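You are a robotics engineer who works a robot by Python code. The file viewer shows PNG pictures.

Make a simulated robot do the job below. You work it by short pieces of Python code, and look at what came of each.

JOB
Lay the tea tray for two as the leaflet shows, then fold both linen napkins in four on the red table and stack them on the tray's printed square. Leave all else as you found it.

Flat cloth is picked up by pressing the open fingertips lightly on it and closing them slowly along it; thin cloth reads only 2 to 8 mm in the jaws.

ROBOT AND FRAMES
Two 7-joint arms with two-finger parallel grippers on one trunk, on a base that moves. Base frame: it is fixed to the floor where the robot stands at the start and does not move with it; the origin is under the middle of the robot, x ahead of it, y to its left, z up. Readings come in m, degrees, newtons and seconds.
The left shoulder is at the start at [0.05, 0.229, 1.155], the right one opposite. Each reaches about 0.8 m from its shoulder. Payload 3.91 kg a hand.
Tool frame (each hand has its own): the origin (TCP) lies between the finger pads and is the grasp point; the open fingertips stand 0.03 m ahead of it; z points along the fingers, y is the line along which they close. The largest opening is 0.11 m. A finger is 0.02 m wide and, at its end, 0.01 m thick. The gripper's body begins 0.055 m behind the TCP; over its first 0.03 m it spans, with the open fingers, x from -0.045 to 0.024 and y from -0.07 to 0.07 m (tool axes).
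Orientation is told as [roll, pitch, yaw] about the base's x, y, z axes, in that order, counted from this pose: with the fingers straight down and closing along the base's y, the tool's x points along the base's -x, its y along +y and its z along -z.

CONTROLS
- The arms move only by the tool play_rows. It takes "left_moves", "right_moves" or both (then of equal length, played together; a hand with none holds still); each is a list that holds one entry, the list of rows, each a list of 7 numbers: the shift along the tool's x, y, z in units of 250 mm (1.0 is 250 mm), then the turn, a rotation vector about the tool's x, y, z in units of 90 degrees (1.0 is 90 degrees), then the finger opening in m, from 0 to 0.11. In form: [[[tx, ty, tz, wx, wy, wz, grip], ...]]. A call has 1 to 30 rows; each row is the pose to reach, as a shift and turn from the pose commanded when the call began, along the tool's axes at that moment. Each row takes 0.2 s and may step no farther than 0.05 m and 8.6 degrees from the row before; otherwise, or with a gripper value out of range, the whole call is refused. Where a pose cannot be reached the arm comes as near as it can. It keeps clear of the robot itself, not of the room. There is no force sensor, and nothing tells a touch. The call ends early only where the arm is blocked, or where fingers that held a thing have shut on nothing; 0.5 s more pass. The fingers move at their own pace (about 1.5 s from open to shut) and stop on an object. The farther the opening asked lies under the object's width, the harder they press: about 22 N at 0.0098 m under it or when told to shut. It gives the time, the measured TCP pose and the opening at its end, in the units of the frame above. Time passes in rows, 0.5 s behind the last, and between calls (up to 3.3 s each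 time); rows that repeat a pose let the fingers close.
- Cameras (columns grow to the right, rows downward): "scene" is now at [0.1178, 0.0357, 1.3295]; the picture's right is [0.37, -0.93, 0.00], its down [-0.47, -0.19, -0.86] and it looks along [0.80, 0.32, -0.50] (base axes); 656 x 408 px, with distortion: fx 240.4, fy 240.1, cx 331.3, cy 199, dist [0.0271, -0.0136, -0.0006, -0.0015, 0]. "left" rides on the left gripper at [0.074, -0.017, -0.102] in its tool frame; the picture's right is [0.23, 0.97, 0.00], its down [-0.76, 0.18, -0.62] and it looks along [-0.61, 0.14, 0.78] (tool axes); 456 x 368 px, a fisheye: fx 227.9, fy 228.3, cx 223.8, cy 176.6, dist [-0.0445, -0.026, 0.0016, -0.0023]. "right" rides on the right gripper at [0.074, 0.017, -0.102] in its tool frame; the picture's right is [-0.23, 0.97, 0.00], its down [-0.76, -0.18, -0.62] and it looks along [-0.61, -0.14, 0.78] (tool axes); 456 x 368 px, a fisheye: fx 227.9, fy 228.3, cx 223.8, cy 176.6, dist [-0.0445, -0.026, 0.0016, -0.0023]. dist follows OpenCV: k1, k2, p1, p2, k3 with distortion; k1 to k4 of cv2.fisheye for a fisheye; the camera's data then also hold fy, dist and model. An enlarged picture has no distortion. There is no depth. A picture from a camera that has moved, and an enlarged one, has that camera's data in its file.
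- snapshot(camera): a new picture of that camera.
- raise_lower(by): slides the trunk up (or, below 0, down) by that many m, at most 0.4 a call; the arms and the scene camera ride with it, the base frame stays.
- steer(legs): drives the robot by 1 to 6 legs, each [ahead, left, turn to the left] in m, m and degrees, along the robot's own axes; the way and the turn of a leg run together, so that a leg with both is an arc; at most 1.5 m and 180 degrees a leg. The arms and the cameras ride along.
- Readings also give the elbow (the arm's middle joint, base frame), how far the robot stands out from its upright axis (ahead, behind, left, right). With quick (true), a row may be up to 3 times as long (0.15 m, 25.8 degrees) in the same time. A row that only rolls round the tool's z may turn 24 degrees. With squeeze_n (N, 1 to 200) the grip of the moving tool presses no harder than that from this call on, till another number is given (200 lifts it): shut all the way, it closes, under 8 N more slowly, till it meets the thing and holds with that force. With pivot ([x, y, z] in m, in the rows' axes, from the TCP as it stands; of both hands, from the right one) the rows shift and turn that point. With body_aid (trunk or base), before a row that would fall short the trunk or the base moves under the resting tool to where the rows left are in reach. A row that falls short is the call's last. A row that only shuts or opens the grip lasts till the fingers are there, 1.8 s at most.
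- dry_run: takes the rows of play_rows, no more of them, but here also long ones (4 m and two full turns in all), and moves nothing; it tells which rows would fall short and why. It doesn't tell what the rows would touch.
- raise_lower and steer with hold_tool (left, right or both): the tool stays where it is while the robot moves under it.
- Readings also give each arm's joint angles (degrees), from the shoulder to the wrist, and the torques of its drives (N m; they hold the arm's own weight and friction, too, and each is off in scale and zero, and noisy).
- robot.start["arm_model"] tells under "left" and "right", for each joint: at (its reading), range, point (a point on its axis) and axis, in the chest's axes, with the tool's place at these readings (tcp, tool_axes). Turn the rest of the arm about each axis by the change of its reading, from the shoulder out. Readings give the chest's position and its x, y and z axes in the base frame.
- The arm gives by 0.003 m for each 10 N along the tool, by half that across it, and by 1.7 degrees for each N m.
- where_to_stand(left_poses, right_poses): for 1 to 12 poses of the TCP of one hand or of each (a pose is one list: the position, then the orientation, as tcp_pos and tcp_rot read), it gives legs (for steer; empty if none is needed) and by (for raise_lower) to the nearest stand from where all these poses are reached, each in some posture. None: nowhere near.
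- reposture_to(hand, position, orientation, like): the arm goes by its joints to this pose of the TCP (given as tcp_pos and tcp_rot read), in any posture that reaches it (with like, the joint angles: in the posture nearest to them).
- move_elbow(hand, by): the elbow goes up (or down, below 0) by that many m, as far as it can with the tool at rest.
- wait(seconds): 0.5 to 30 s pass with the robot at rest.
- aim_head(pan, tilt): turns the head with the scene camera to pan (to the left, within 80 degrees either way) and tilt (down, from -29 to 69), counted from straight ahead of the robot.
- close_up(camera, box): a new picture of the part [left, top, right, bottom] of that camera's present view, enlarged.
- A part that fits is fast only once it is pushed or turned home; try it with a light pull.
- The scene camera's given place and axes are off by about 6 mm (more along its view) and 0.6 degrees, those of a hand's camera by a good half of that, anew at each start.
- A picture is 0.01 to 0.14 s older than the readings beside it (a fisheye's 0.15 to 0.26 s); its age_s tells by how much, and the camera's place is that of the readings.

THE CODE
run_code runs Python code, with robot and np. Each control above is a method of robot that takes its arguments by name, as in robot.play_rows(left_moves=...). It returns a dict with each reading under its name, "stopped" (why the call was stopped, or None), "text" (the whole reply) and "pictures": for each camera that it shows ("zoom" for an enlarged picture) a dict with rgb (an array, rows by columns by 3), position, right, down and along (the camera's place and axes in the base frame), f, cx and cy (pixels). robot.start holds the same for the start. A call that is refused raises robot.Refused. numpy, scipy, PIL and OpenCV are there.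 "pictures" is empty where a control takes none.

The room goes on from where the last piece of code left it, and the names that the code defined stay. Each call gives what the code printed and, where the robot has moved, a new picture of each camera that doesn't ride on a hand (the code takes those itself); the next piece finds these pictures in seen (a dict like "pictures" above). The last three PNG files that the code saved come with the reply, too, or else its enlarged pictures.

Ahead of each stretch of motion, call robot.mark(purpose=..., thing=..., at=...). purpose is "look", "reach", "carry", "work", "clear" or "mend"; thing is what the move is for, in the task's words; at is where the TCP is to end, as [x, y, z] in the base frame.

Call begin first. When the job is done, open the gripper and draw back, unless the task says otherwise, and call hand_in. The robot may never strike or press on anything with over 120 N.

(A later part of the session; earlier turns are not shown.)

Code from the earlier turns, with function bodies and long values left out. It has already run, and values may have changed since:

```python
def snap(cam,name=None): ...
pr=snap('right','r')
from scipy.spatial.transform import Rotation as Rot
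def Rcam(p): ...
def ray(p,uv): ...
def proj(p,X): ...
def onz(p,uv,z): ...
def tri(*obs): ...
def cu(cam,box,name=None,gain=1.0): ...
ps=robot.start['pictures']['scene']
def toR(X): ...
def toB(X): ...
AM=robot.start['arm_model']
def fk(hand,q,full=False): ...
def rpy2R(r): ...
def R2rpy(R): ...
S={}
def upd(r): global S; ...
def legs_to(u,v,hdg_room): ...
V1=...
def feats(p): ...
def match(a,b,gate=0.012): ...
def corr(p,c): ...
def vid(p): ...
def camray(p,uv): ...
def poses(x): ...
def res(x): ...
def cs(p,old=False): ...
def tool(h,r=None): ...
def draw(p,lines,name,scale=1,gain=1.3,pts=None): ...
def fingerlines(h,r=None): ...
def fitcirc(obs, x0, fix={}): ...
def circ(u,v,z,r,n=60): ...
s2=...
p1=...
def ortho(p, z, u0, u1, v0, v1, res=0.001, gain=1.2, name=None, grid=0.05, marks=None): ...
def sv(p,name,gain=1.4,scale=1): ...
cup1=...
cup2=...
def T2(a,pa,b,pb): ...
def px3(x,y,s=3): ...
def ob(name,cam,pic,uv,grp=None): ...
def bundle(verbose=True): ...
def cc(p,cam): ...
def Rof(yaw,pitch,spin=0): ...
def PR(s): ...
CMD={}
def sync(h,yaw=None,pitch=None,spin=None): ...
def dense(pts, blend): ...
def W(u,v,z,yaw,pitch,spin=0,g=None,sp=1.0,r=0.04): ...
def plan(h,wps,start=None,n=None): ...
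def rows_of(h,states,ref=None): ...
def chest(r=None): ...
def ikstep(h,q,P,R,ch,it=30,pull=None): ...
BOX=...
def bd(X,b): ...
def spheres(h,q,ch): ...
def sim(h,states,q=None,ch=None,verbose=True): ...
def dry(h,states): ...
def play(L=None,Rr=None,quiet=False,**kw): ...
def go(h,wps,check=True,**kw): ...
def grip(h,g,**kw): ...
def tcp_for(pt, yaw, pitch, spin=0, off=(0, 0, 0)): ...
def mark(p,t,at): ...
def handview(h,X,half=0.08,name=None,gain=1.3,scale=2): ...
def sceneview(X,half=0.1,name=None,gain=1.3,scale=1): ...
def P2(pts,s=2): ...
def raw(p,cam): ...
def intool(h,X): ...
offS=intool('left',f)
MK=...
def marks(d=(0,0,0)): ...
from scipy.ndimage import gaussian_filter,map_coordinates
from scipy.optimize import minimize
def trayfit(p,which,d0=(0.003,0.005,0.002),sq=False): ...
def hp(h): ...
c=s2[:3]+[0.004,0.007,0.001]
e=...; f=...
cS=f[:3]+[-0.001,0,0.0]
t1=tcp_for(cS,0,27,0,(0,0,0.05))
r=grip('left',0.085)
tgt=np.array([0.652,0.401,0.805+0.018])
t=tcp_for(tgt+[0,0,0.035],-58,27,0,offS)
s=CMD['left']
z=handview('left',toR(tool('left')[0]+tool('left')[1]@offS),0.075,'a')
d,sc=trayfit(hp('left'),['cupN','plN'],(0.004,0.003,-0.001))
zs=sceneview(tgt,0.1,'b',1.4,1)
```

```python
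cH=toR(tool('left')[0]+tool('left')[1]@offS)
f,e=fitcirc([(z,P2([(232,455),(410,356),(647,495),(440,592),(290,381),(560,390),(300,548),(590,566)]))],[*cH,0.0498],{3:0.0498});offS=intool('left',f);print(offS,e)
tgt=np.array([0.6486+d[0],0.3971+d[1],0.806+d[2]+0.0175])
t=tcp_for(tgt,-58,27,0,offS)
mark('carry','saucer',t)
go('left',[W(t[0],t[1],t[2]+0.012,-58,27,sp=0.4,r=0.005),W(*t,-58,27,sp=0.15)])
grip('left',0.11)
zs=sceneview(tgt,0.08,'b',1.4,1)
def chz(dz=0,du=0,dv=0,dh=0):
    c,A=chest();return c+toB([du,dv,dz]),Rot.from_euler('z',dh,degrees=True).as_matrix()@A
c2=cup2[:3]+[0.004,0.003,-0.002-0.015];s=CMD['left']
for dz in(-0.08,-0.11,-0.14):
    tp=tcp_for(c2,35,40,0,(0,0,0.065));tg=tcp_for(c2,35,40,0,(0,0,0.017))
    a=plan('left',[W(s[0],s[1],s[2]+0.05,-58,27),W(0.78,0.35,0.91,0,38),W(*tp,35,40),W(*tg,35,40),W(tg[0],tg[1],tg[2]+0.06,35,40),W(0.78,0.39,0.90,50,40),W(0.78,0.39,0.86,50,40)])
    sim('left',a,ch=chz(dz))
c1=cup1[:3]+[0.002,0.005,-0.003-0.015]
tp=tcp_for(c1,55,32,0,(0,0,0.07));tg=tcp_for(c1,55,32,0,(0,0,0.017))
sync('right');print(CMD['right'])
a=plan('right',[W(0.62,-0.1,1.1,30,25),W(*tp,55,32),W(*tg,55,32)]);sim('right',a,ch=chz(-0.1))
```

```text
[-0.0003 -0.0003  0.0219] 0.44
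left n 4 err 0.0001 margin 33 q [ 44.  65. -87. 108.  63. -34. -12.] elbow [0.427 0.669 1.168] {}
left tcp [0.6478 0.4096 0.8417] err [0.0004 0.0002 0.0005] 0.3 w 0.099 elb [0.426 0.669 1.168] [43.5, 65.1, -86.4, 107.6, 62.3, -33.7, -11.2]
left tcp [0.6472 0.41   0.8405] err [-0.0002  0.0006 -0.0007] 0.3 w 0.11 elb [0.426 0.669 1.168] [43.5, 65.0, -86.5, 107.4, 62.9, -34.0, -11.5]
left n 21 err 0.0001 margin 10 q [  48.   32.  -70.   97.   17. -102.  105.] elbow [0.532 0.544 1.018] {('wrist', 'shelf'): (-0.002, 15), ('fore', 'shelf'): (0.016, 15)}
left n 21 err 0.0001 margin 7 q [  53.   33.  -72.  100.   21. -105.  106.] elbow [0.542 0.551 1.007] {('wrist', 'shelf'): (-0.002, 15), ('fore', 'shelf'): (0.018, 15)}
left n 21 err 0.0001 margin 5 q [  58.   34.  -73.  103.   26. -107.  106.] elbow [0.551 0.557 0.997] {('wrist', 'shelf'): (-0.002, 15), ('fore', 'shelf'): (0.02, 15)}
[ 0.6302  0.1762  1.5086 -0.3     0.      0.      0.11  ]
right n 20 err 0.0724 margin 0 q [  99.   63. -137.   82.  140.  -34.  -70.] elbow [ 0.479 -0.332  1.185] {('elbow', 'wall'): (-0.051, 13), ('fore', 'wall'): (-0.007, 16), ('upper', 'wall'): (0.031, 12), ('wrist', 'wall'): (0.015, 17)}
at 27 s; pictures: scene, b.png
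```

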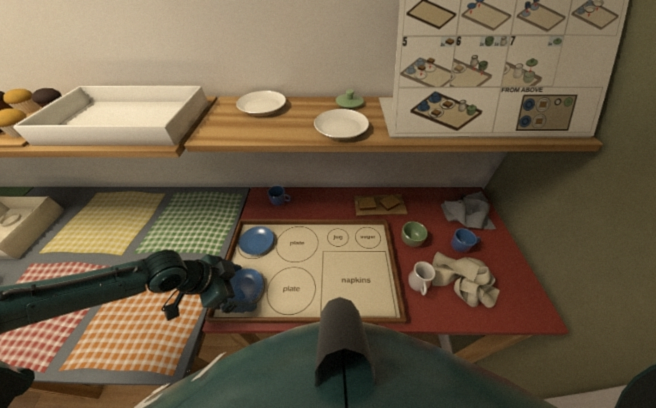

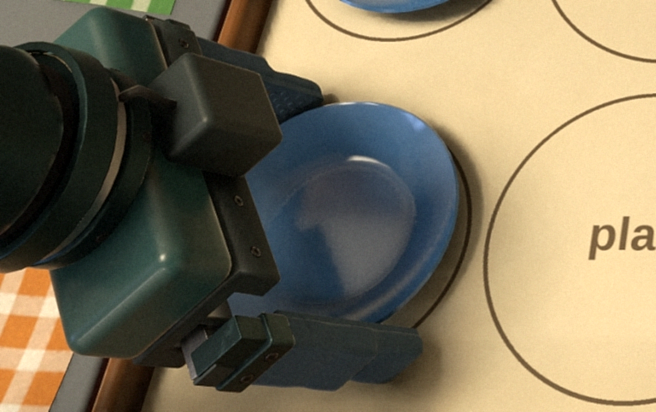

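```python
def swivel(h,s,ch,qs=None):
    # family of IK solutions along the null space
    P,R=PR(s);rg=np.array(AM[h]['range']);out=[];rs=np.random.RandomState(0)
    seeds=[[30,20,-20,80,0,-60,0],[50,30,-60,90,60,-60,30],[20,10,0,90,-30,-60,-30],[60,50,-70,90,90,-60,0],[40,10,20,80,0,-80,60],[40,10,-30,80,40,-80,-90],[40,10,-30,80,40,-80,110]]
    for q in seeds+[rs.uniform(rg[:,0],rg[:,1])*[.6,.6,.6,1,.6,1,1] for _ in range(25)]:
        q,e=ikstep(h,q,P,R,ch,it=60)
        if e<1e-3 and not any(np.abs(q-o).max()<12 for o in out): out.append(q)
    res=[]
    for q in out:
        sp=spheres(h,q,ch);cl=min((bd(x,b)-rad,n,bn) for n,x,rad in sp for bn,b in BOX.items() if bn!='table')
        res.append((sp[0][1][2],q.round(0),sp[0][1].round(3),round(np.minimum(q-rg[:,0],rg[:,1]-q).min()),round(cl[0],3),cl[1:]))
    for r_ in sorted(res,key=lambda x:x[0]):
        if r_[3]>3: print('  ',*r_[1:])
print('cup1');swivel('right',[*tp,55,32,0],chz(-0.08))
print('place');swivel('right',[0.645,0.39,0.86,53,32,0],chz(-0.08))
```

```text
cup1
   [  21.   27.   20.   85.   49. -104.  -66.] [ 0.444 -0.207  0.946] 11 0.008 ('wrist', 'wall')
   [ 18.  39.   8.  85.  64. -93. -59.] [ 0.419 -0.258  0.972] 22 0.008 ('wrist', 'wall')
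   [  17.   45.    2.   85. -110.   88.  123.] [ 0.411 -0.28   0.99 ] 27 0.008 ('wrist', 'wall')
   [ 17.  52.  -6.  85.  78. -80. -55.] [ 0.404 -0.304  1.016] 35 0.008 ('wrist', 'wall')
   [ 20.  59. -17.  85. -94.  73. 126.] [ 0.402 -0.325  1.047] 42 -0.005 ('elbow', 'wall')
   [ 21.  61. -21.  85.  88. -71. -53.] [ 0.402 -0.33   1.057] 44 -0.01 ('elbow', 'wall')
   [  69.   -9.   89.   85.  -45. -106. -129.] [ 0.614 -0.031  1.083] 9 0.008 ('wrist', 'wall')
   [ 38.  71. -49.  85. -78.  59. 125.] [ 0.409 -0.35   1.112] 47 -0.03 ('elbow', 'wall')
   [ 39.  71. -50.  85. 102. -58. -55.] [ 0.409 -0.35   1.113] 57 -0.03 ('elbow', 'wall')
   [ 49.  73. -64.  85. 107. -54. -56.] [ 0.414 -0.353  1.131] 57 -0.033 ('elbow', 'wall')
   [  88.   -5.  114.   85.  -68.  -90. -140.] [ 0.636 -0.052  1.176] 18 0.008 ('wrist', 'wall')
   [ 90.  -4. 117.  85. 110.  88.  39.] [ 0.637 -0.056  1.186] 19 0.008 ('wrist', 'wall')
   [ 106.   69. -139.   85.  -44.   38.  111.] [ 0.451 -0.346  1.214] 8 -0.026 ('elbow', 'wall')
place
   [ 36. -13. -70.  83.  18. -76.  23.] [0.506 0.027 0.957] 10 0.177 ('wrist', 'shelf')
   [ 51. -10. -85.  83.  31. -70.  38.] [0.561 0.01  1.005] 13 0.177 ('wrist', 'shelf')
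   [  67.  -10. -101.   83.   43.  -60.   53.] [0.602 0.014 1.073] 13 0.141 ('elbow', 'shelf')
at 27 s; pictures: none, as the robot has not moved
```

```python
ch=chz(-0.08)
def jsim(h,q0,q1,ch):
    worst={};P0=fk(h,q0)[0];P1=fk(h,q1)[0];dev=0
    for t in np.linspace(0,1,21):
        q=np.array(q0)*(1-t)+np.array(q1)*t;p,r=fk(h,q);dd=(P1-P0)/np.linalg.norm(P1-P0);w=p-P0;dev=max(dev,np.linalg.norm(w-dd*(w@dd)))
        if int(t*20+.5)%4==0: print('   ',toR(ch[0]+ch[1]@p).round(2),toR(ch[1]@r[:,2]).round(2),spheres(h,q,ch)[0][1].round(2))
        for n,x,rad in spheres(h,q,ch)+[('tcp',toR(ch[0]+ch[1]@p),0.07)]:
            for bn,b in BOX.items():
                d=bd(x,b)-rad
                if d<worst.get((n,bn),(0.05,))[0]: worst[(n,bn)]=(round(float(d),3),round(t,2))
    print('dev',round(dev,3),worst)
via=[0.68,-0.13,1.0,40,28,0]
q1,e=ikstep('right',[18,35,8,85,60,-93,-59],*PR(via),ch);print(q1,e)
jsim('right',S['right_joint angles'],q1,ch)
st=CMD['right']+[0,0,-0.08,0,0,0,0]
a=plan('right',[W(0.66,0.08,1.2,20,25),W(0.66,-0.02,1.02,35,28)],start=st);q=sim('right',a,ch=ch)
a=plan('right',[W(0.66,0.14,1.15,20,25),W(0.66,0.12,1.0,35,28)],start=st);q=sim('right',a,ch=ch)
```

```text
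[  14.2203   33.4023   11.0903  125.9286   57.6792 -112.3305  -15.9093] 3.6184062501281137e-06
    [0.63 0.18 1.43] [-0.    0.01 -1.  ] [ 0.46 -0.02  1.47]
    [0.66 0.18 1.3 ] [-0.27 -0.05 -0.96] [ 0.57 -0.06  1.39]
    [0.67 0.17 1.21] [-0.34  0.12 -0.93] [ 0.63 -0.1   1.25]
    [0.69 0.12 1.14] [-0.26  0.43 -0.87] [ 0.61 -0.15  1.11]
    [0.71 0.02 1.07] [ 0.04  0.58 -0.82] [ 0.53 -0.19  1.  ]
    [ 0.68 -0.13  1.  ] [ 0.36  0.3  -0.88] [ 0.41 -0.24  0.95]
dev 0.129 {('wrist', 'leaflet'): (0.03, np.float64(0.6)), ('body', 'shelf'): (0.012, np.float64(0.75)), ('tcp', 'shelf'): (0.026, np.float64(0.75)), ('body', 'leaflet'): (0.037, np.float64(0.75)), ('housing', 'leaflet'): (0.036, np.float64(0.7)), ('housing', 'shelf'): (0.021, np.float64(0.8))}
right n 13 err 0.0001 margin 1 q [ 138.   56. -146.  137.   76.  -41.   46.] elbow [ 0.463 -0.311  1.32 ] {('elbow', 'wall'): (0.009, 12)}
right n 12 err 0.0000 margin 2 q [ 138.    9. -145.  130.   60.  -24.   99.] elbow [ 0.543 -0.098  1.414] {}
at 27 s; pictures: none, as the robot has not moved
```

```python
for via,ch in [([0.60,-0.14,1.06,35,20,0],chz(0)),([0.62,-0.16,1.04,40,20,0],chz(0)),([0.60,-0.16,0.98,40,20,0],chz(-0.08))]:
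    q1,e=ikstep('right',[10,35,8,110,55,-93,-40],*PR(via),ch);print(via,q1.round(0),e)
    jsim('right',S['right_joint angles'],q1,ch)
print('plate picks')
for dz in(0,-0.08):
  for sp_ in(90,-90):
    print(dz,sp_,'left p1');swivel('left',[0.91,0.345,1.17,0,42,sp_],chz(dz))
    print(dz,sp_,'right p2');swivel('right',[0.81,0.13,1.17,20,42,sp_],chz(dz))
```

```text
[0.6, -0.14, 1.06, 35, 20, 0] [  -3.   43.   17.  139.   63. -111.   -5.] 4.002513725491971e-06
    [0.63 0.18 1.51] [-0.    0.01 -1.  ] [ 0.46 -0.02  1.55]
    [0.66 0.18 1.36] [-0.34 -0.03 -0.94] [ 0.58 -0.07  1.45]
    [0.65 0.15 1.26] [-0.44  0.15 -0.88] [ 0.63 -0.12  1.3 ]
    [0.66 0.1  1.18] [-0.34  0.47 -0.82] [ 0.59 -0.18  1.15]
    [ 0.66 -0.01  1.1 ] [-0.01  0.56 -0.83] [ 0.47 -0.23  1.06]
    [ 0.6  -0.14  1.06] [ 0.28  0.2  -0.94] [ 0.33 -0.28  1.05]
dev 0.133 {('wrist', 'leaflet'): (0.035, np.float64(0.5)), ('elbow', 'wall'): (0.044, np.float64(1.0))}
[0.62, -0.16, 1.04, 40, 20, 0] [  -2.   38.   18.  132.   59. -112.  -18.] 1.1034281548761338e-07
    [0.63 0.18 1.51] [-0.    0.01 -1.  ] [ 0.46 -0.02  1.55]
    [0.66 0.18 1.36] [-0.32 -0.03 -0.95] [ 0.58 -0.07  1.45]
    [0.66 0.16 1.27] [-0.43  0.16 -0.89] [ 0.63 -0.11  1.3 ]
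    [0.68 0.11 1.19] [-0.33  0.48 -0.81] [ 0.59 -0.16  1.15]
    [ 0.68 -0.01  1.1 ] [-0.01  0.59 -0.81] [ 0.48 -0.21  1.05]
    [ 0.62 -0.16  1.04] [ 0.26  0.22 -0.94] [ 0.34 -0.26  1.03]
dev 0.142 {('wrist', 'leaflet'): (0.022, np.float64(0.55)), ('housing', 'leaflet'): (0.046, np.float64(0.65)), ('body', 'shelf'): (0.041, np.float64(0.75)), ('tcp', 'shelf'): (0.049, np.float64(0.7))}
[0.6, -0.16, 0.98, 40, 20, 0] [  -6.   45.   22.  136.   67. -109.  -13.] 8.179055038388297e-05
    [0.63 0.18 1.43] [-0.    0.01 -1.  ] [ 0.46 -0.02  1.47]
    [0.66 0.18 1.28] [-0.36  0.   -0.93] [ 0.58 -0.07  1.37]
    [0.66 0.15 1.19] [-0.48  0.22 -0.85] [ 0.63 -0.13  1.21]
    [0.67 0.09 1.11] [-0.36  0.54 -0.76] [ 0.58 -0.18  1.06]
    [ 0.66 -0.03  1.02] [-0.02  0.61 -0.79] [ 0.46 -0.24  0.98]
    [ 0.6  -0.16  0.98] [ 0.26  0.22 -0.94] [ 0.32 -0.29  0.98]
dev 0.134 {('wrist', 'leaflet'): (0.02, np.float64(0.5)), ('body', 'shelf'): (0.038, np.float64(0.6)), ('housing', 'shelf'): (0.033, np.float64(0.65)), ('elbow', 'wall'): (0.033, np.float64(1.0))}
plate picks
0 90 left p1
   [ 51. -18.  10.  89. -19. -95.  81.] [0.567 0.303 1.106] 5 0.03 ('body', 'shelf')
   [  60.   20.  -34.   89. -154.   93.  -59.] [0.586 0.494 1.14 ] 10 0.03 ('body', 'shelf')
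   [ 61.  22. -37.  89.  29. -92. 124.] [0.586 0.503 1.147] 23 0.03 ('body', 'shelf')
   [ 75.  33. -61.  89.  45. -81. 137.] [0.586 0.55  1.213] 34 0.03 ('body', 'shelf')
   [  83.   36.  -74.   89. -129.   76.  -38.] [0.585 0.563 1.25 ] 35 0.03 ('body', 'shelf')
   [ 85.  36. -76.  89.  52. -75. 143.] [0.585 0.564 1.255] 29 0.03 ('body', 'shelf')
   [ 124.   27. -135.   89. -100.   42.  -20.] [0.567 0.523 1.421] 12 0.03 ('body', 'shelf')
0 90 right p2
   [  44.   -5.  -24.  107.    9. -107.  -78.] [ 0.555 -0.025  1.068] 8 0.048 ('cam', 'leaflet')
   [ 58.  15. -44. 107.  33. -98. -54.] [ 0.591 -0.128  1.126] 17 0.048 ('cam', 'leaflet')
   [ 69.  23. -58. 107.  43. -90. -43.] [ 0.602 -0.168  1.178] 25 0.048 ('cam', 'leaflet')
   [ 84.  29. -76. 107.  53. -78. -33.] [ 0.606 -0.195  1.25 ] 37 0.048 ('cam', 'leaflet')
   [  87.   30.  -79.  107. -125.   76.  149.] [ 0.605 -0.198  1.263] 23 0.048 ('cam', 'leaflet')
0 -90 left p1
   [ 51. -11.   2.  89. -12. -97. -92.] [0.572 0.337 1.097] 12 0.03 ('body', 'shelf')
   [ 52.   5. -15.  89.   8. -98. -75.] [0.581 0.42  1.102] 17 0.03 ('body', 'shelf')
   [ 62.  23. -38.  89.  30. -91. -56.] [0.586 0.506 1.15 ] 24 0.03 ('body', 'shelf')
   [ 69.  29. -51.  89.  39. -86. -48.] [0.587 0.535 1.185] 29 0.03 ('body', 'shelf')
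   [ 84.  36. -74.  89.  52. -75. -38.] [0.585 0.563 1.251] 40 0.03 ('body', 'shelf')
   [  86.   36.  -78.   89. -126.   73.  144.] [0.584 0.565 1.263] 28 0.03 ('body', 'shelf')
   [ 97.  37. -94.  89.  61. -66. -31.] [0.581 0.568 1.305] 49 0.03 ('body', 'shelf')
   [ 121.   29. -130.   89. -103.   45.  159.] [0.569 0.534 1.407] 13 0.031 ('body', 'shelf')
0 -90 right p2
   [  44.   -5.  -24.  107.    9. -107.  102.] [ 0.555 -0.026  1.068] 8 0.039 ('housing', 'leaflet')
   [ 57.  14. -42. 107.  31. -99. 124.] [ 0.589 -0.121  1.119] 16 0.039 ('housing', 'leaflet')
   [ 73.  26. -63. 107.  46. -87. 140.] [ 0.604 -0.178  1.198] 28 0.039 ('housing', 'leaflet')
   [  81.   29.  -73.  107. -129.   81.  -35.] [ 0.606 -0.192  1.236] 34 0.039 ('housing', 'leaflet')
   [ 128.   20. -129.  107. -107.   40.  -11.] [ 0.569 -0.153  1.447] 18 0.039 ('housing', 'leaflet')
-0.08 90 left p1
   [  63.  -18.   11.   85.  -21. -103.   81.] [0.597 0.304 1.078] 5 0.03 ('body', 'shelf')
   [  72.   20.  -36.   85. -147.   98.  -58.] [0.608 0.494 1.117] 17 0.03 ('body', 'shelf')
   [ 72.  21. -38.  85.  34. -98. 123.] [0.608 0.498 1.121] 17 0.03 ('body', 'shelf')
   [ 86.  31. -62.  85.  52. -87. 135.] [0.597 0.544 1.183] 28 0.03 ('body', 'shelf')
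   [  94.   34.  -74.   85. -120.   80.  -41.] [0.59  0.555 1.217] 35 0.03 ('body', 'shelf')
   [ 96.  35. -77.  85.  61. -79. 140.] [0.588 0.557 1.226] 32 0.031 ('body', 'shelf')
   [ 134.   24. -138.   85.  -82.   43.  -33.] [0.542 0.509 1.386] 9 0.03 ('body', 'shelf')
-0.08 90 right p2
   [  68.   11.  -39.  103.   37. -107.  -56.] [ 0.616 -0.106  1.092] 8 0.048 ('cam', 'leaflet')
   [ 92.  27. -70. 103.  62. -85. -37.] [ 0.611 -0.185  1.209] 30 0.048 ('cam', 'leaflet')
   [ 101.   29.  -82.  103. -112.   77.  147.] [ 0.602 -0.194  1.25 ] 25 0.048 ('cam', 'leaflet')
   [ 133.   23. -121.  103.  -92.   47.  154.] [ 0.547 -0.167  1.386] 18 0.048 ('cam', 'leaflet')
-0.08 -90 left p1
   [  62.  -11.    2.   85.  -11. -105.  -91.] [0.603 0.342 1.07 ] 10 0.031 ('body', 'shelf')
   [  64.    3.  -13.   85.    8. -105.  -77.] [0.61  0.411 1.074] 10 0.03 ('body', 'shelf')
   [ 72.  20. -36.  85.  33. -99. -58.] [0.608 0.494 1.117] 16 0.03 ('body', 'shelf')
   [ 79.  27. -50.  85.  44. -92. -51.] [0.603 0.525 1.151] 23 0.03 ('body', 'shelf')
   [ 91.  33. -70.  85.  57. -82. -42.] [0.592 0.553 1.207] 33 0.03 ('body', 'shelf')
   [ 99.  35. -83.  85.  64. -76. -39.] [0.584 0.559 1.24 ] 39 0.03 ('body', 'shelf')
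   [ 132.   26. -134.   85.  -85.   46.  148.] [0.545 0.518 1.375] 13 0.03 ('body', 'shelf')
-0.08 -90 right p2
   [  70.   13.  -42.  103.   40. -105.  127.] [ 0.618 -0.118  1.103] 10 0.039 ('housing', 'leaflet')
   [ 85.  24. -62. 103.  57. -91. 140.] [ 0.616 -0.173  1.178] 24 0.039 ('housing', 'leaflet')
   [  93.   28.  -72.  103. -117.   84.  -36.] [ 0.61  -0.187  1.216] 31 0.039 ('housing', 'leaflet')
   [ 98.  29. -78. 103.  66. -79. 146.] [ 0.605 -0.192  1.237] 26 0.039 ('housing', 'leaflet')
   [ 118.   29. -102.  103. -102.   63.  -28.] [ 0.578 -0.192  1.322] 41 0.039 ('housing', 'leaflet')
   [ 142.   17. -133.  103.  -83.   36.  -27.] [ 0.523 -0.136  1.424] 14 0.039 ('housing', 'leaflet')
at 27 s; pictures: none, as the robot has not moved
```

```python
def lift(by):
    r=upd(robot.raise_lower(by=by))
    for h in('left','right'): sync(h)
    print(CMD['left'],CMD['right'],S['chest position']);return r
c2=cup2[:3]+[0.004,0.003,-0.002]
tp=tcp_for(c2+[0,0,-0.015],35,40,0,(0,0,0.075));s=CMD['left']
mark('reach','cup',tp)
go('left',[W(s[0]-0.003,s[1]+0.003,s[2]+0.045,-58,27,sp=0.5,r=0.02),W(0.72,0.36,0.97,-10,36,r=0.06),W(0.79,0.33,0.99,30,40,g=0.085)])
lift(-0.085)
go('left',[W(*tp,35,40)])
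z=handview('left',c2,0.07);draw(z,[circ(*c2,0.0289)],'a',2,1.8)
zs=sceneview([0.72,0.39,0.82],0.14);draw(zs,[circ(0.791,0.401,0.821,0.0498),circ(0.651,0.402,0.821,0.0498)],'b',1)
```

```text
left n 15 err 0.0000 margin 15 q [  50.   29.  -67.  104.   17. -100.   88.] elbow [0.543 0.532 1.102] {('housing', 'shelf'): (0.017, 14), ('body', 'shelf'): (0.035, 14)}
left tcp [0.7899 0.3295 0.9899] err [-0.0001 -0.0005 -0.0001] 0.2 w 0.0848 elb [0.543 0.532 1.101] [50.0, 29.0, -67.0, 104.0, 16.1, -99.9, 88.5]
[ 0.7899  0.33    0.9056 30.     40.      0.      0.085 ] [ 0.6298  0.1765  1.424  -0.3     0.      0.      0.11  ] [0.196, 0.2548, 1.1896]
left n 6 err 0.0001 margin 16 q [ 61.  13. -66.  61.  18. -81.  80.] elbow [0.595 0.45  1.049] {('wrist', 'shelf'): (0.009, 3), ('fore', 'shelf'): (0.027, 5)}
left tcp [0.9293 0.3327 0.8893] err [-0.0005  0.0006 -0.0009] 0.2 w 0.0848 elb [0.595 0.45  1.047] [60.8, 13.3, -66.0, 61.4, 18.4, -81.3, 80.0]
at 33 s; pictures: scene, a.png, b.png
```

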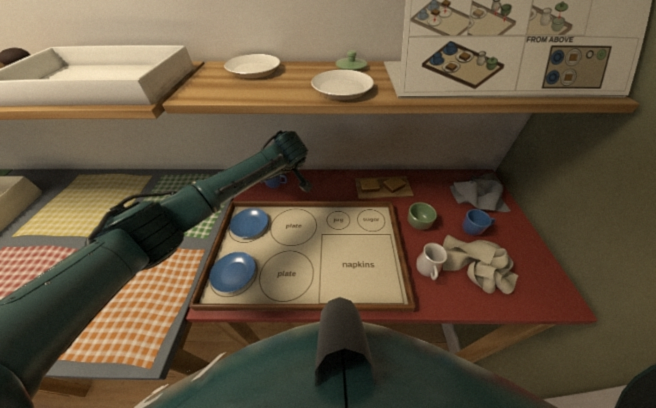

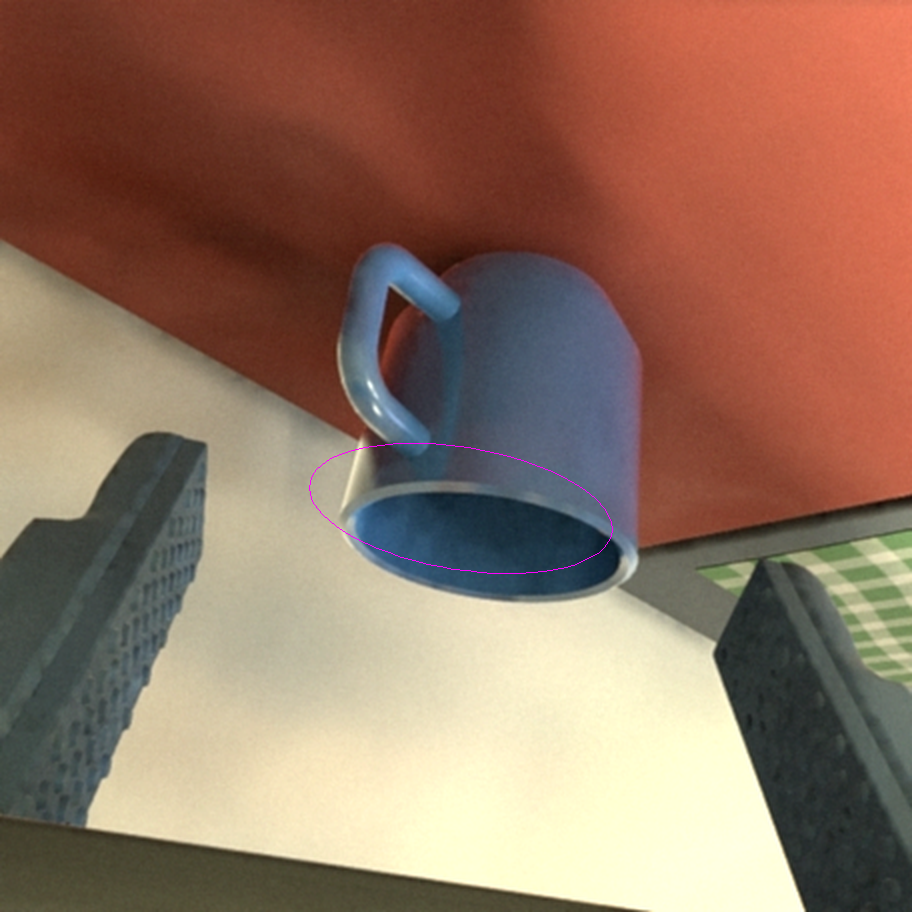

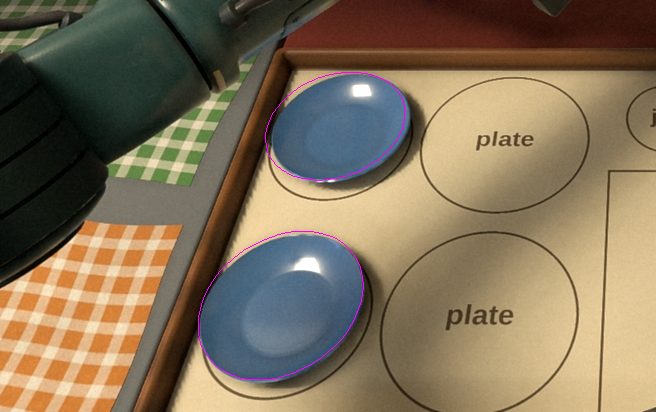

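```python
def sim(h,states,q=None,ch=None,verbose=True):
    global LASTSIM
    ch=ch or chest();q=S[h+'_joint angles'] if q is None else q;worst={};emax=0;mg=999;rg=np.array(AM[h]['range'])
    for i,s in enumerate(states):
        q,e=ikstep(h,q,*PR(s),ch);emax=max(emax,e);mg=min(mg,np.minimum(q-rg[:,0],rg[:,1]-q).min())
        for n,x,rad in spheres(h,q,ch):
            for bn,b in BOX.items():
                d=bd(x,b)-rad
                if d<worst.get((n,bn),(0.03,))[0]: worst[(n,bn)]=(round(float(d),3),i)
    LASTSIM=(emax,mg,min([v[0] for v in worst.values()]+[1]))
    if verbose: print(h,'n',len(states),'err %.4f margin %.0f'%(emax,mg),'q',q.round(0),'elbow',spheres(h,q,ch)[0][1].round(3),worst)
    return q
def go(h,wps,minclr=0.008,**kw):
    a=plan(h,wps);sim(h,a)
    assert LASTSIM[0]<0.002 and LASTSIM[2]>=minclr,'unsafe plan'
    return play(**{'L' if h=='left' else 'Rr':a},**kw)
f,e=fitcirc([(z,P2([(342,522),(440,481),(638,563),(530,601),(380,489),(560,501),(400,578),(610,589)]))],[*c2,0.0289],{3:0.0289});print(f,e,f[:3]-cup2[:3])
print('foot',fitcirc([(z,P2([(470,259),(515,252),(570,264),(600,287)]))],[f[0],f[1],0.8,0.019],{0:f[0],1:f[1]}))
hd=toR(onz(z,px3(368,385,2),f[2]-0.0115));print('handle',hd,np.degrees(np.arctan2(hd[0]-f[0],-(hd[1]-f[1]))))
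```

```text
[0.9678 0.3669 0.8519 0.0289] 0.27 [0.0026 0.0101 0.0021]
foot (array([0.9678, 0.3669, 0.7993, 0.0182]), 0.06)
handle [0.9585 0.3265 0.8404] -13.089098778864502
at 33 s; pictures: none, as the robot has not moved
```

```python
cC=f[:3].copy();ax=cC+[0,0,-0.015]
tg=tcp_for(ax,35,40,0,(0,0,0.017));t1=tcp_for(ax,35,40,0,(0,0,0.055))
mark('reach','cup',tg)
go('left',[W(*t1,35,40,sp=0.5,r=0.01),W(*tg,35,40,sp=0.35)])
r=grip('left',0.04);assert 0.052<r['left_gripper_width']<0.061
offC=intool('left',cC);offC[1]=0;print(offC)
tgt=np.array([0.792,0.401,0.862]);t=tcp_for(tgt+[0,0,0.032],48,40,0,offC)
mark('carry','cup',t)
go('left',[W(tg[0]-0.003,tg[1],tg[2]+0.04,35,40,sp=0.4,r=0.015),W(0.86,0.375,tg[2]+0.042,42,40,sp=0.7),W(*t,48,40,sp=0.7)],minclr=0.005)
z=handview('left',tgt,0.08);draw(z,[circ(0.792,0.401,0.824,0.0498)],'a',2,1.3)
zs=sceneview(tgt,0.08,'b',1.4,1)
```

```text
left n 5 err 0.0001 margin 33 q [ 61.  10. -66.  45.  18. -69.  77.] elbow [0.598 0.431 1.047] {('wrist', 'shelf'): (0.017, 0), ('fore', 'shelf'): (0.029, 0)}
left tcp [0.9588 0.3603 0.8485] err [-0.0001 -0.0004 -0.0014] 0.2 w 0.0848 elb [0.597 0.431 1.046] [60.8, 9.6, -65.6, 45.2, 17.8, -68.8, 76.5]
left tcp [0.9588 0.3604 0.8487] err [-0.0001 -0.0003 -0.0012] 0.3 w 0.0573 elb [0.597 0.431 1.046] [60.8, 9.6, -65.6, 45.2, 17.8, -68.8, 76.5]
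[-0.0106  0.      0.0047]
left n 9 err 0.0000 margin 10 q [  48.   32.  -63.  101.   16. -105.   98.] elbow [0.53  0.547 1.012] {('wrist', 'shelf'): (0.012, 3), ('fore', 'shelf'): (0.022, 2)}
left tcp [0.7843 0.3929 0.89  ] err [-0.0003  0.0002 -0.0008] 0.1 w 0.057 elb [0.53  0.547 1.014] [47.7, 32.3, -64.0, 100.9, 16.0, -105.1, 98.3]
at 38 s; pictures: scene, a.png, b.png
```

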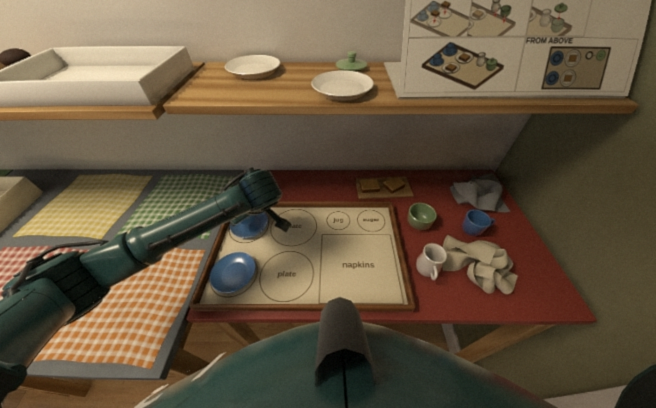

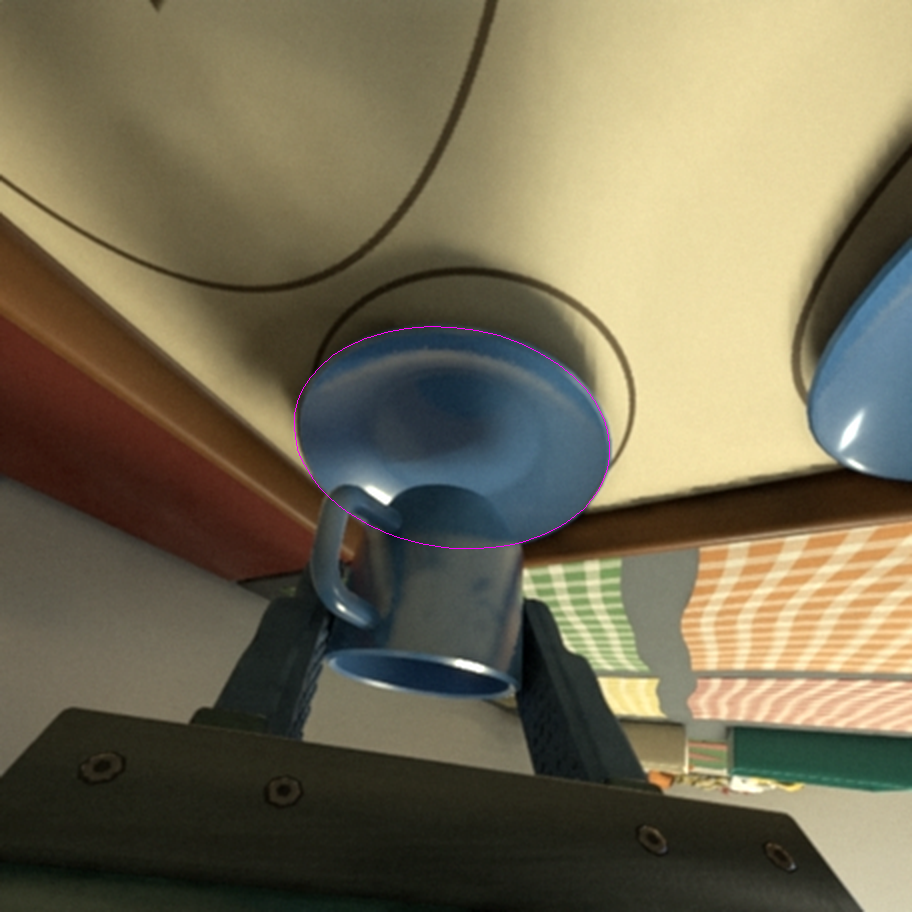

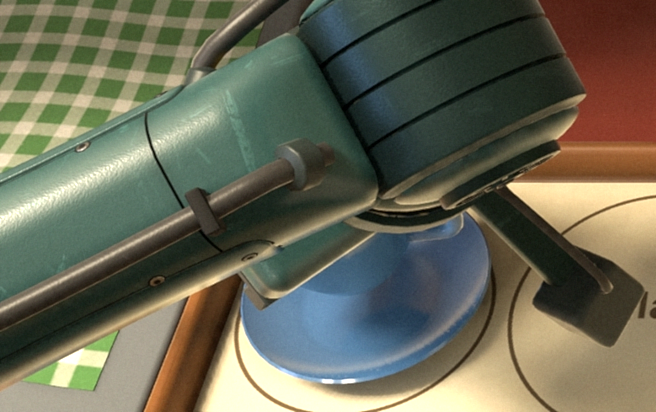

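```python
tgt=np.array([0.792,0.401,0.8622]);t=tcp_for(tgt,48,40,0,offC)
mark('carry','cup',t)
go('left',[W(t[0],t[1],t[2]+0.012,48,40,sp=0.4,r=0.005),W(*t,48,40,sp=0.15)])
grip('left',0.078)
zs=sceneview(tgt,0.08,'b',1.4,1)
# plate p1 pre-grasp
p1L=p1[:3]+[0.004,0.007,0.002]
def rimpt(c,yaw): return np.array(c[:3])+np.array([-np.cos(np.radians(yaw)),-np.sin(np.radians(yaw)),0])*0.059+[0,0,-0.001]
tp=tcp_for(rimpt(p1L,0),0,45,90,(0,0.002,0.065));print(tp)
tb=tcp_for(tgt,48,40,0,offC+[0,0,0.065])
a=plan('left',[W(*tb,48,40,sp=0.5,r=0.02),W(0.70,0.35,0.98,35,42,20,g=0.06,r=0.05),W(0.70,0.35,1.23,8,45,70,g=0.025,r=0.06),W(*tp,0,45,90,g=0.016)]);sim('left',a)
```

```text
left n 4 err 0.0001 margin 11 q [  45.   32.  -66.   98.   14. -101.  100.] elbow [0.524 0.544 1.005] {}
left tcp [0.785  0.3931 0.8611] err [0.0005 0.0004 0.0021] 0.3 w 0.057 elb [0.524 0.543 1.004] [45.3, 31.5, -65.1, 97.5, 13.5, -101.2, 99.4]
left tcp [0.7851 0.3932 0.8581] err [ 0.0006  0.0005 -0.0009] 0.4 w 0.078 elb [0.523 0.542 1.004] [45.3, 31.3, -65.1, 97.1, 13.8, -101.2, 99.2]
[0.8798 0.3491 1.2012]
left n 16 err 0.0000 margin 0 q [ 88.  35. -60.  93.  53. -90. 138.] elbow [0.587 0.56  1.191] {}
at 40 s; pictures: scene, b.png
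```

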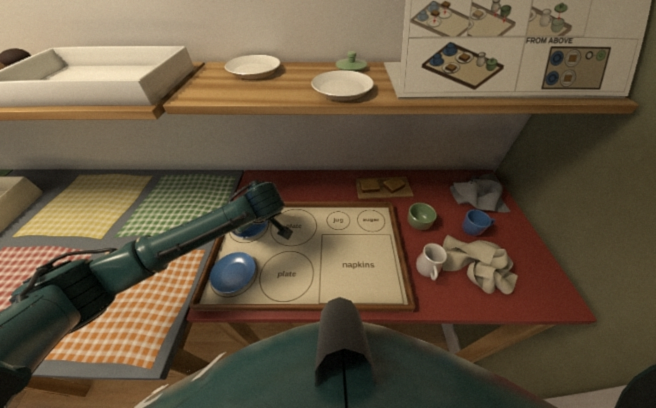

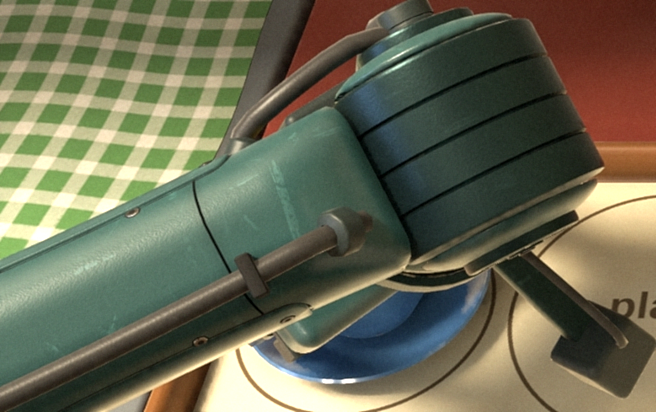

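```python
tb=tcp_for(tgt,44,42,0,offC+[0,0,0.06])
wp=[W(*tb,44,42,sp=0.5,r=0.02),W(0.71,0.36,0.96,12,48,10,g=0.07,r=0.05),W(0.71,0.35,1.22,0,48,70,g=0.025,r=0.06),W(*tp,0,45,90,g=0.016)]
a=plan('left',wp);sim('left',a);assert LASTSIM[1]>2
mark('clear','cup',tp)
go('left',wp)
zs=sceneview([0.72,0.39,0.82],0.14,'b')
z=handview('left',p1L,0.09);draw(z,[circ(*p1L,0.06)]+fingerlines('left'),'a',2,1.0)
best=[]
for u in(0.56,0.58,0.6):
  for v in(-0.14,-0.08):
    for zz_ in(0.98,1.04):
      for pit in(20,30):
        via=[u,v,zz_,35,pit,0];ch=chest();q1,e=ikstep('right',[10,35,8,110,55,-93,-40],*PR(via),ch);cl=1
        for t_ in np.linspace(0,1,21):
            q=np.array(S['right_joint angles'])*(1-t_)+q1*t_
            cl=min([cl]+[bd(x,b)-rad for n,x,rad in spheres('right',q,ch) for b in BOX.values()])
        rg=np.array(AM['right']['range']);best.append((round(cl,3),via,q1.round(0),round(e,4),round(np.minimum(q1-rg[:,0],rg[:,1]-q1).min())))
for b in sorted(best,key=lambda x:-x[0])[:10]: print(b)
```

```text
left n 18 err 0.0000 margin 2 q [ 79.  29. -47.  93.  44. -98. 132.] elbow [0.598 0.537 1.153] {}
Traceback (most recent call last):
  File "code39", line 3, in <module>
    a=plan('left',wp);sim('left',a);assert LASTSIM[1]>2
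                                           ^^^^^^^^^^^^
AssertionError
at 40 s; pictures: none, as the robot has not moved
```

```python
tb=tcp_for(tgt,44,42,0,offC+[0,0,0.06])
wp=[W(*tb,44,42,sp=0.5,r=0.02),W(0.72,0.37,0.95,12,52,10,g=0.07,r=0.05),W(0.72,0.37,1.21,0,60,70,g=0.025,r=0.06),W(*tp,0,45,90,g=0.016)]
a=plan('left',wp);sim('left',a);assert LASTSIM[1]>2
mark('clear','cup',tp)
go('left',wp)
zs=sceneview([0.72,0.39,0.82],0.14,'b')
z=handview('left',p1L,0.09);draw(z,[circ(*p1L,0.06)]+fingerlines('left'),'a',2,1.0)
best=[]
for u in(0.56,0.58,0.6):
  for v in(-0.14,-0.08):
    for zz_ in(0.98,1.04):
      for pit in(20,30):
        via=[u,v,zz_,35,pit,0];ch=chest();q1,e=ikstep('right',[10,35,8,110,55,-93,-40],*PR(via),ch);cl=1
        for t_ in np.linspace(0,1,21):
            q=np.array(S['right_joint angles'])*(1-t_)+q1*t_
            cl=min([cl]+[bd(x,b)-rad for n,x,rad in spheres('right',q,ch) for b in BOX.values()])
        rg=np.array(AM['right']['range']);best.append((round(cl,3),via,q1.round(0),round(e,4),round(np.minimum(q1-rg[:,0],rg[:,1]-q1).min())))
for b in sorted(best,key=lambda x:-x[0])[:10]: print(b)
```

```text
left n 18 err 0.0001 margin 3 q [  73.   23.  -35.   93.   35. -103.  125.] elbow [0.605 0.508 1.122] {}
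left n 18 err 0.0001 margin 3 q [  73.   23.  -35.   93.   35. -103.  125.] elbow [0.605 0.508 1.122] {}
left tcp [0.8809 0.3491 1.2003] err [ 0.0012 -0.0001 -0.0009] 0.1 w 0.0163 elb [0.601 0.529 1.144] [77.6, 27.7, -43.6, 93.0, 41.7, -99.0, 129.6]
(np.float64(0.069), [0.56, -0.08, 0.98, 35, 30, 0], array([  -7.,   24.,   20.,  144.,   55., -115.,   -9.]), np.float64(0.0459), 0)
(np.float64(0.069), [0.6, -0.08, 0.98, 35, 30, 0], array([   0.,   24.,   14.,  144.,   50., -115.,   -8.]), np.float64(0.0118), 0)
(np.float64(0.068), [0.58, -0.08, 0.98, 35, 30, 0], array([  -3.,   24.,   17.,  144.,   53., -115.,   -8.]), np.float64(0.0293), 0)
(np.float64(0.061), [0.58, -0.14, 0.98, 35, 30, 0], array([  -8.,   26.,   32.,  144.,   60., -114.,  -18.]), np.float64(0.0016), 0)
(np.float64(0.059), [0.56, -0.08, 0.98, 35, 20, 0], array([   0.,   40.,    8.,  144.,   61., -115.,    8.]), np.float64(0.0319), 0)
(np.float64(0.059), [0.58, -0.08, 0.98, 35, 20, 0], array([   4.,   40.,    4.,  144.,   60., -115.,    8.]), np.float64(0.0149), 0)
(np.float64(0.057), [0.56, -0.14, 0.98, 35, 30, 0], array([ -11.,   25.,   36.,  144.,   63., -115.,  -19.]), np.float64(0.0152), 0)
(np.float64(0.056), [0.6, -0.08, 1.04, 35, 30, 0], array([  13.,   40.,   11.,  144.,   69., -115.,   10.]), np.float64(0.0151), 0)
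(np.float64(0.053), [0.6, -0.08, 0.98, 35, 20, 0], array([   7.,   41.,    1.,  143.,   59., -113.,    8.]), np.float64(0.0001), 1)
(np.float64(0.052), [0.58, -0.08, 1.04, 35, 30, 0], array([  10.,   41.,   15.,  144.,   73., -115.,   11.]), np.float64(0.0318), 0)
at 44 s; pictures: scene, b.png, a.png
```

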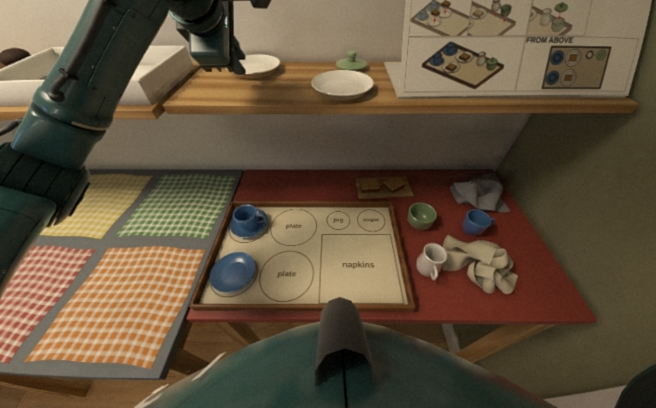

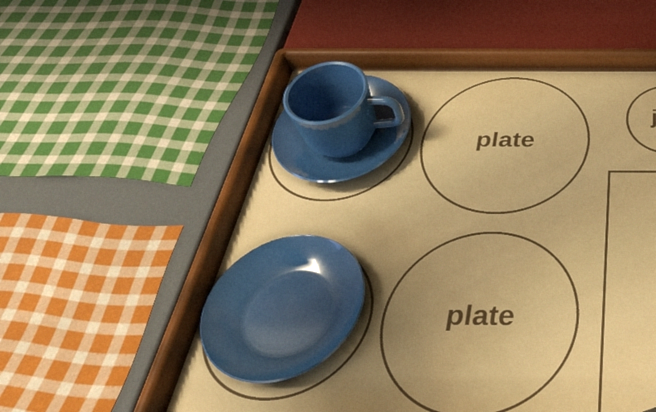

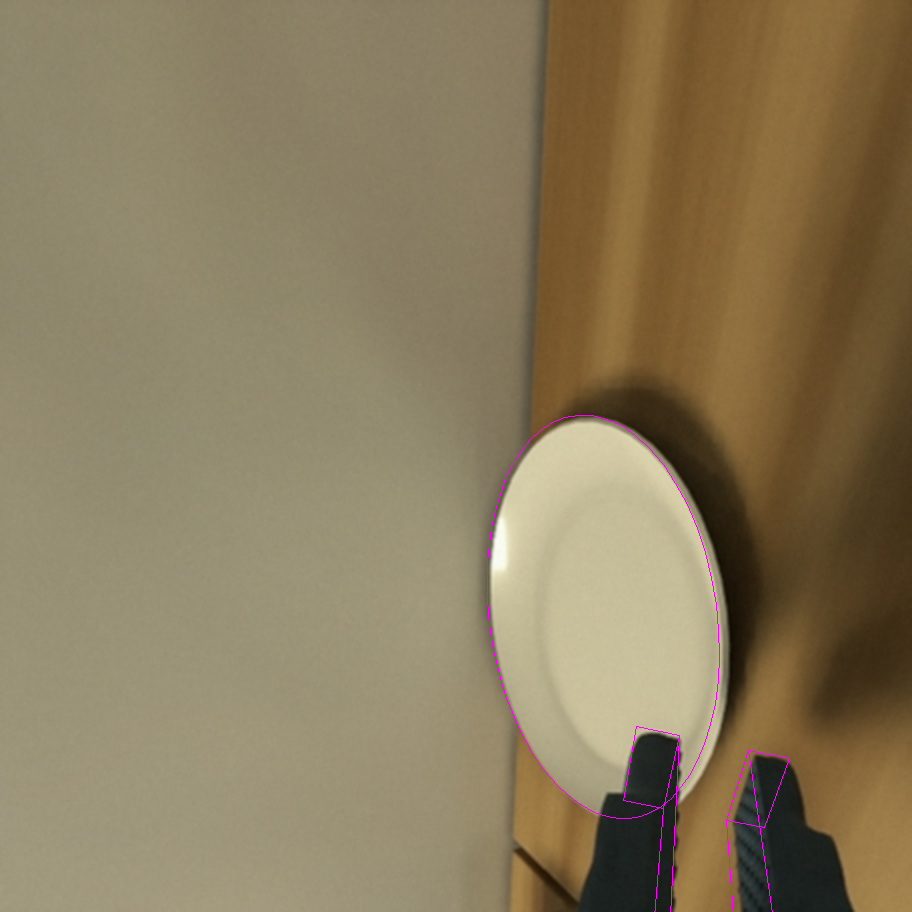

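```python
via=[0.605,-0.115,0.97,35,22,0];ch=chest();q1,e=ikstep('right',[10,35,8,110,55,-93,-40],*PR(via),ch);print(q1,e)
jsim('right',S['right_joint angles'],q1,ch)
c1=cup1[:3]+[0.002,0.005,-0.003]
tp=tcp_for(c1+[0,0,-0.015],50,30,0,(0,0,0.07));print(tp)
a=plan('right',[W(*tp,50,30,g=0.085)],start=[*via,0.11]);sim('right',a,q=q1)
P,R=PR(via)
mark('reach','cup',tp)
r=upd(robot.reposture_to(hand='right',position=[float(x) for x in P],orientation=[float(x) for x in R2rpy(R)],like=[float(x) for x in q1]));print(r['text'])
sync('right',35,22,0);print(CMD['right'],toR(tool('left')[0]),CMD['left'])
```

```text
[  -0.5284   37.6594   12.7023  140.5594   57.7244 -111.7614   -3.6941] 9.13402629257197e-06
    [0.63 0.18 1.42] [-0.    0.01 -1.  ] [ 0.46 -0.02  1.47]
    [0.65 0.18 1.27] [-0.32 -0.07 -0.94] [ 0.58 -0.07  1.37]
    [0.65 0.16 1.17] [-0.41  0.09 -0.91] [ 0.63 -0.11  1.22]
    [0.66 0.12 1.1 ] [-0.32  0.42 -0.85] [ 0.59 -0.16  1.07]
    [0.66 0.02 1.02] [ 0.    0.54 -0.84] [ 0.48 -0.21  0.97]
    [ 0.61 -0.12  0.97] [ 0.31  0.21 -0.93] [ 0.34 -0.25  0.95]
dev 0.134 {('wrist', 'leaflet'): (0.049, np.float64(0.55)), ('housing', 'shelf'): (0.048, np.float64(0.65))}
[ 0.7588 -0.2314  0.8927]
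right n 7 err 0.0000 margin 5 q [ 16.  41.   6.  89.  63. -91. -51.] elbow [ 0.412 -0.265  0.971] {('wrist', 'wall'): (0.021, 6)}
t: 49.5
left_tcp_pos: [0.6948, 0.6439, 1.2005]
left_tcp_rot: [-44.9, 0.0, 111.2]
left_gripper_width: 0.0163
left_joint angles: [77.5, 27.7, -43.4, 93.0, 41.7, -99.2, 129.6]
left_joint torques: [14.98, -0.24, 5.06, 1.71, -0.44, 0.54, 0.01]
left_elbow: [0.3691, 0.7111, 1.1441]
right_tcp_pos: [0.6056, 0.1117, 0.9703]
right_tcp_rot: [0.1, -22.0, 56.2]
right_gripper_width: 0.11
right_joint angles: [-2.9, 45.9, 10.9, 140.5, 62.0, -104.2, 0.9]
right_joint torques: [3.47, 5.27, 3.26, 3.56, 0.12, 0.28, 0.07]
right_elbow: [0.417, -0.146, 0.9771]
trunk travel left (down, up): [-0.41, 0.093]
robot x, y, heading: [0.1938, 0.2538, 21.6]
stands out: [0.64, 0.3, 0.43, 0.53]
chest position: [0.1962, 0.2549, 1.1903]
chest axes: [[0.9306, 0.3661, 0.0001], [-0.3661, 0.9306, 0.0], [0.0, -0.0001, 1.0]]
head pan, tilt: [0.0, 47.0]
[ 0.605  -0.1149  0.9703 35.     22.      0.      0.11  ] [0.8806 0.3491 1.2005] [ 0.8798  0.3491  1.2012  0.     45.     90.      0.016 ]
at 50 s; pictures: scene
```

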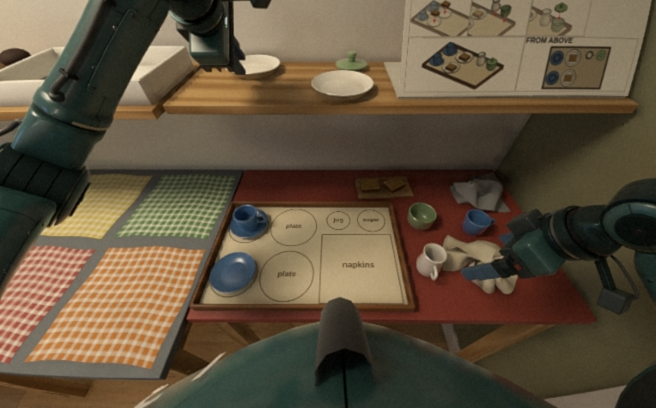

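```python
sN=cc(seen['scene'],'scene')
w0=cc(cu('scene',[470,95,590,200],'a',2.0),'scene')
sv(V1['right'],'b',2.0)
pr_=hp('right');sv(pr_,'c',1.3,2)
```

```text
at 50 s; pictures: a.png, b.png, c.png
```

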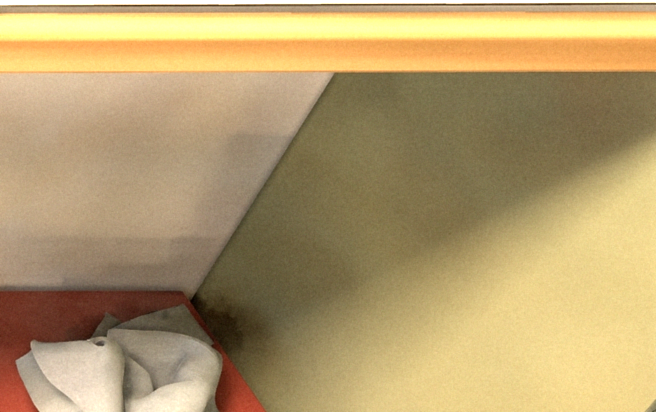

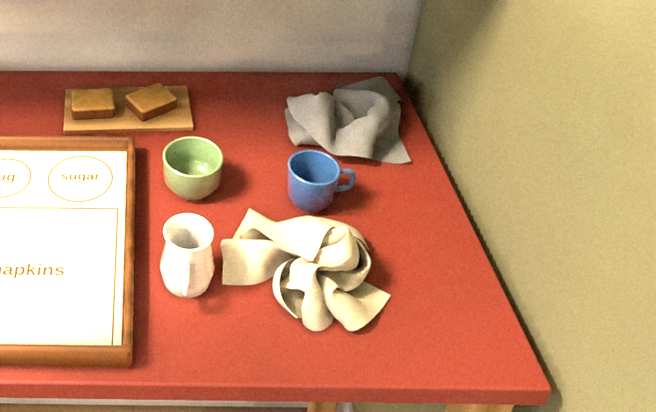

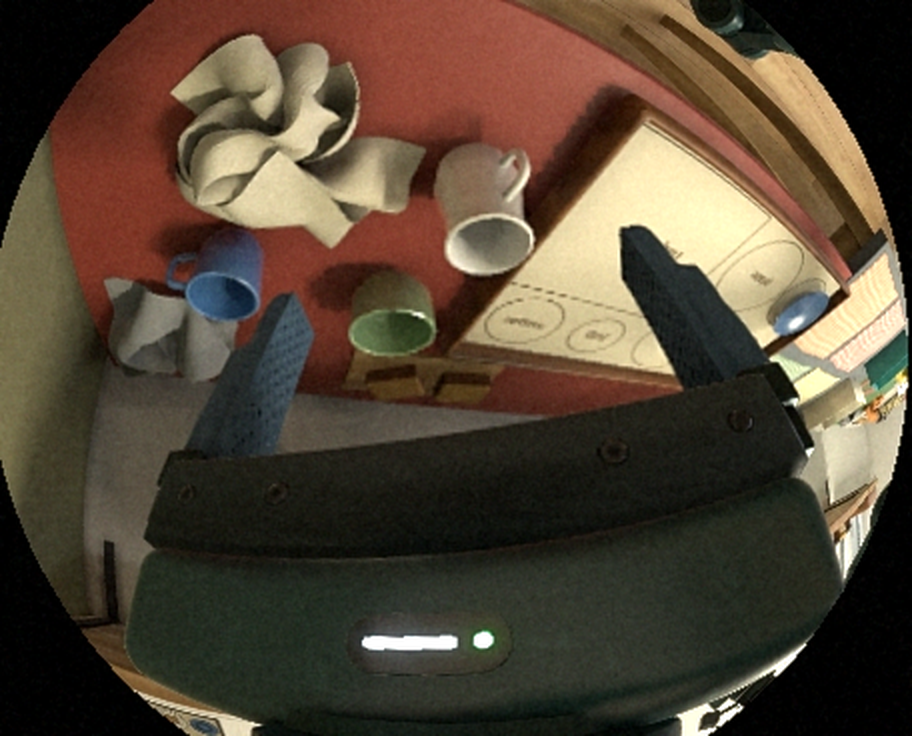

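```python
def vline(obs):
    A=[];b=[]
    for p,uv in obs:
        d=toR(ray(p,uv)[0])[:2];o=toR(p['position'])[:2];n=np.array([d[1],-d[0]])/np.linalg.norm(d);A.append(n);b.append(n@o)
    return np.linalg.lstsq(np.array(A),np.array(b),rcond=None)[0]
v1r=cc(V1['right'],'scene')
print('corner',vline([(w0,(334,73)),(w0,(200,288)),(v1r,(421,3)),(v1r,(410,68)),(pr_,px3(92,430,2))]))
print('table BR',toR(tri((w0,(183,293)),(v1r,(398,73)))[0]))
psc=cc(ps,'scene');print('door frame edge floor',toR(onz(cc(pr,'right'),(396/2,138/2),0)),toR(onz(cc(pr,'right'),(388/2,130/2),0)))
BOX['wall']=([-1,-0.6,0],[1.2,-0.395,2.5]);BOX['doorframe']=([0.3,-0.6,0],[0.43,-0.38,2.5])
a=plan('right',[W(0.72,-0.2,0.93,46,28,r=0.04,g=0.09),W(*tp,50,30,g=0.085)]);sim('right',a)
```

```text
corner [ 1.0429 -0.4009]
table BR [ 1.0381 -0.3859  0.7904]
door frame edge floor [ 0.422  -0.3844  0.    ] [ 0.3834 -0.3885  0.    ]
right n 7 err 0.0000 margin 6 q [ 16.  46.   1.  89.  68. -87. -49.] elbow [ 0.406 -0.283  0.987] {('elbow', 'doorframe'): (0.023, 3)}
at 50 s; pictures: none, as the robot has not moved
```

```python
mark('reach','cup',tp)
go('right',[W(0.72,-0.2,0.93,46,28,r=0.04,g=0.09),W(*tp,50,30,g=0.085)]);print(S['stands out'])
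z=handview('right',c1,0.07);draw(z,[circ(*c1,0.0289)]+fingerlines('right'),'a',2,1.3)
zs=sceneview(c1+[0,0,0.02],0.08);draw(zs,[circ(*c1,0.0289)]+fingerlines('right'),'b',2,1.6)
```

```text
right n 7 err 0.0000 margin 6 q [ 16.  46.   1.  89.  68. -87. -49.] elbow [ 0.406 -0.283  0.987] {('elbow', 'doorframe'): (0.023, 3)}
right tcp [ 0.7593 -0.2315  0.893 ] err [ 0.0005 -0.0002  0.0003] 0.2 w 0.0848 elb [ 0.404 -0.295  0.999] [16.3, 49.0, -2.5, 88.8, 71.6, -83.6, -47.7]
[0.64, 0.3, 0.43, 0.53]
at 51 s; pictures: scene, a.png, b.png
```

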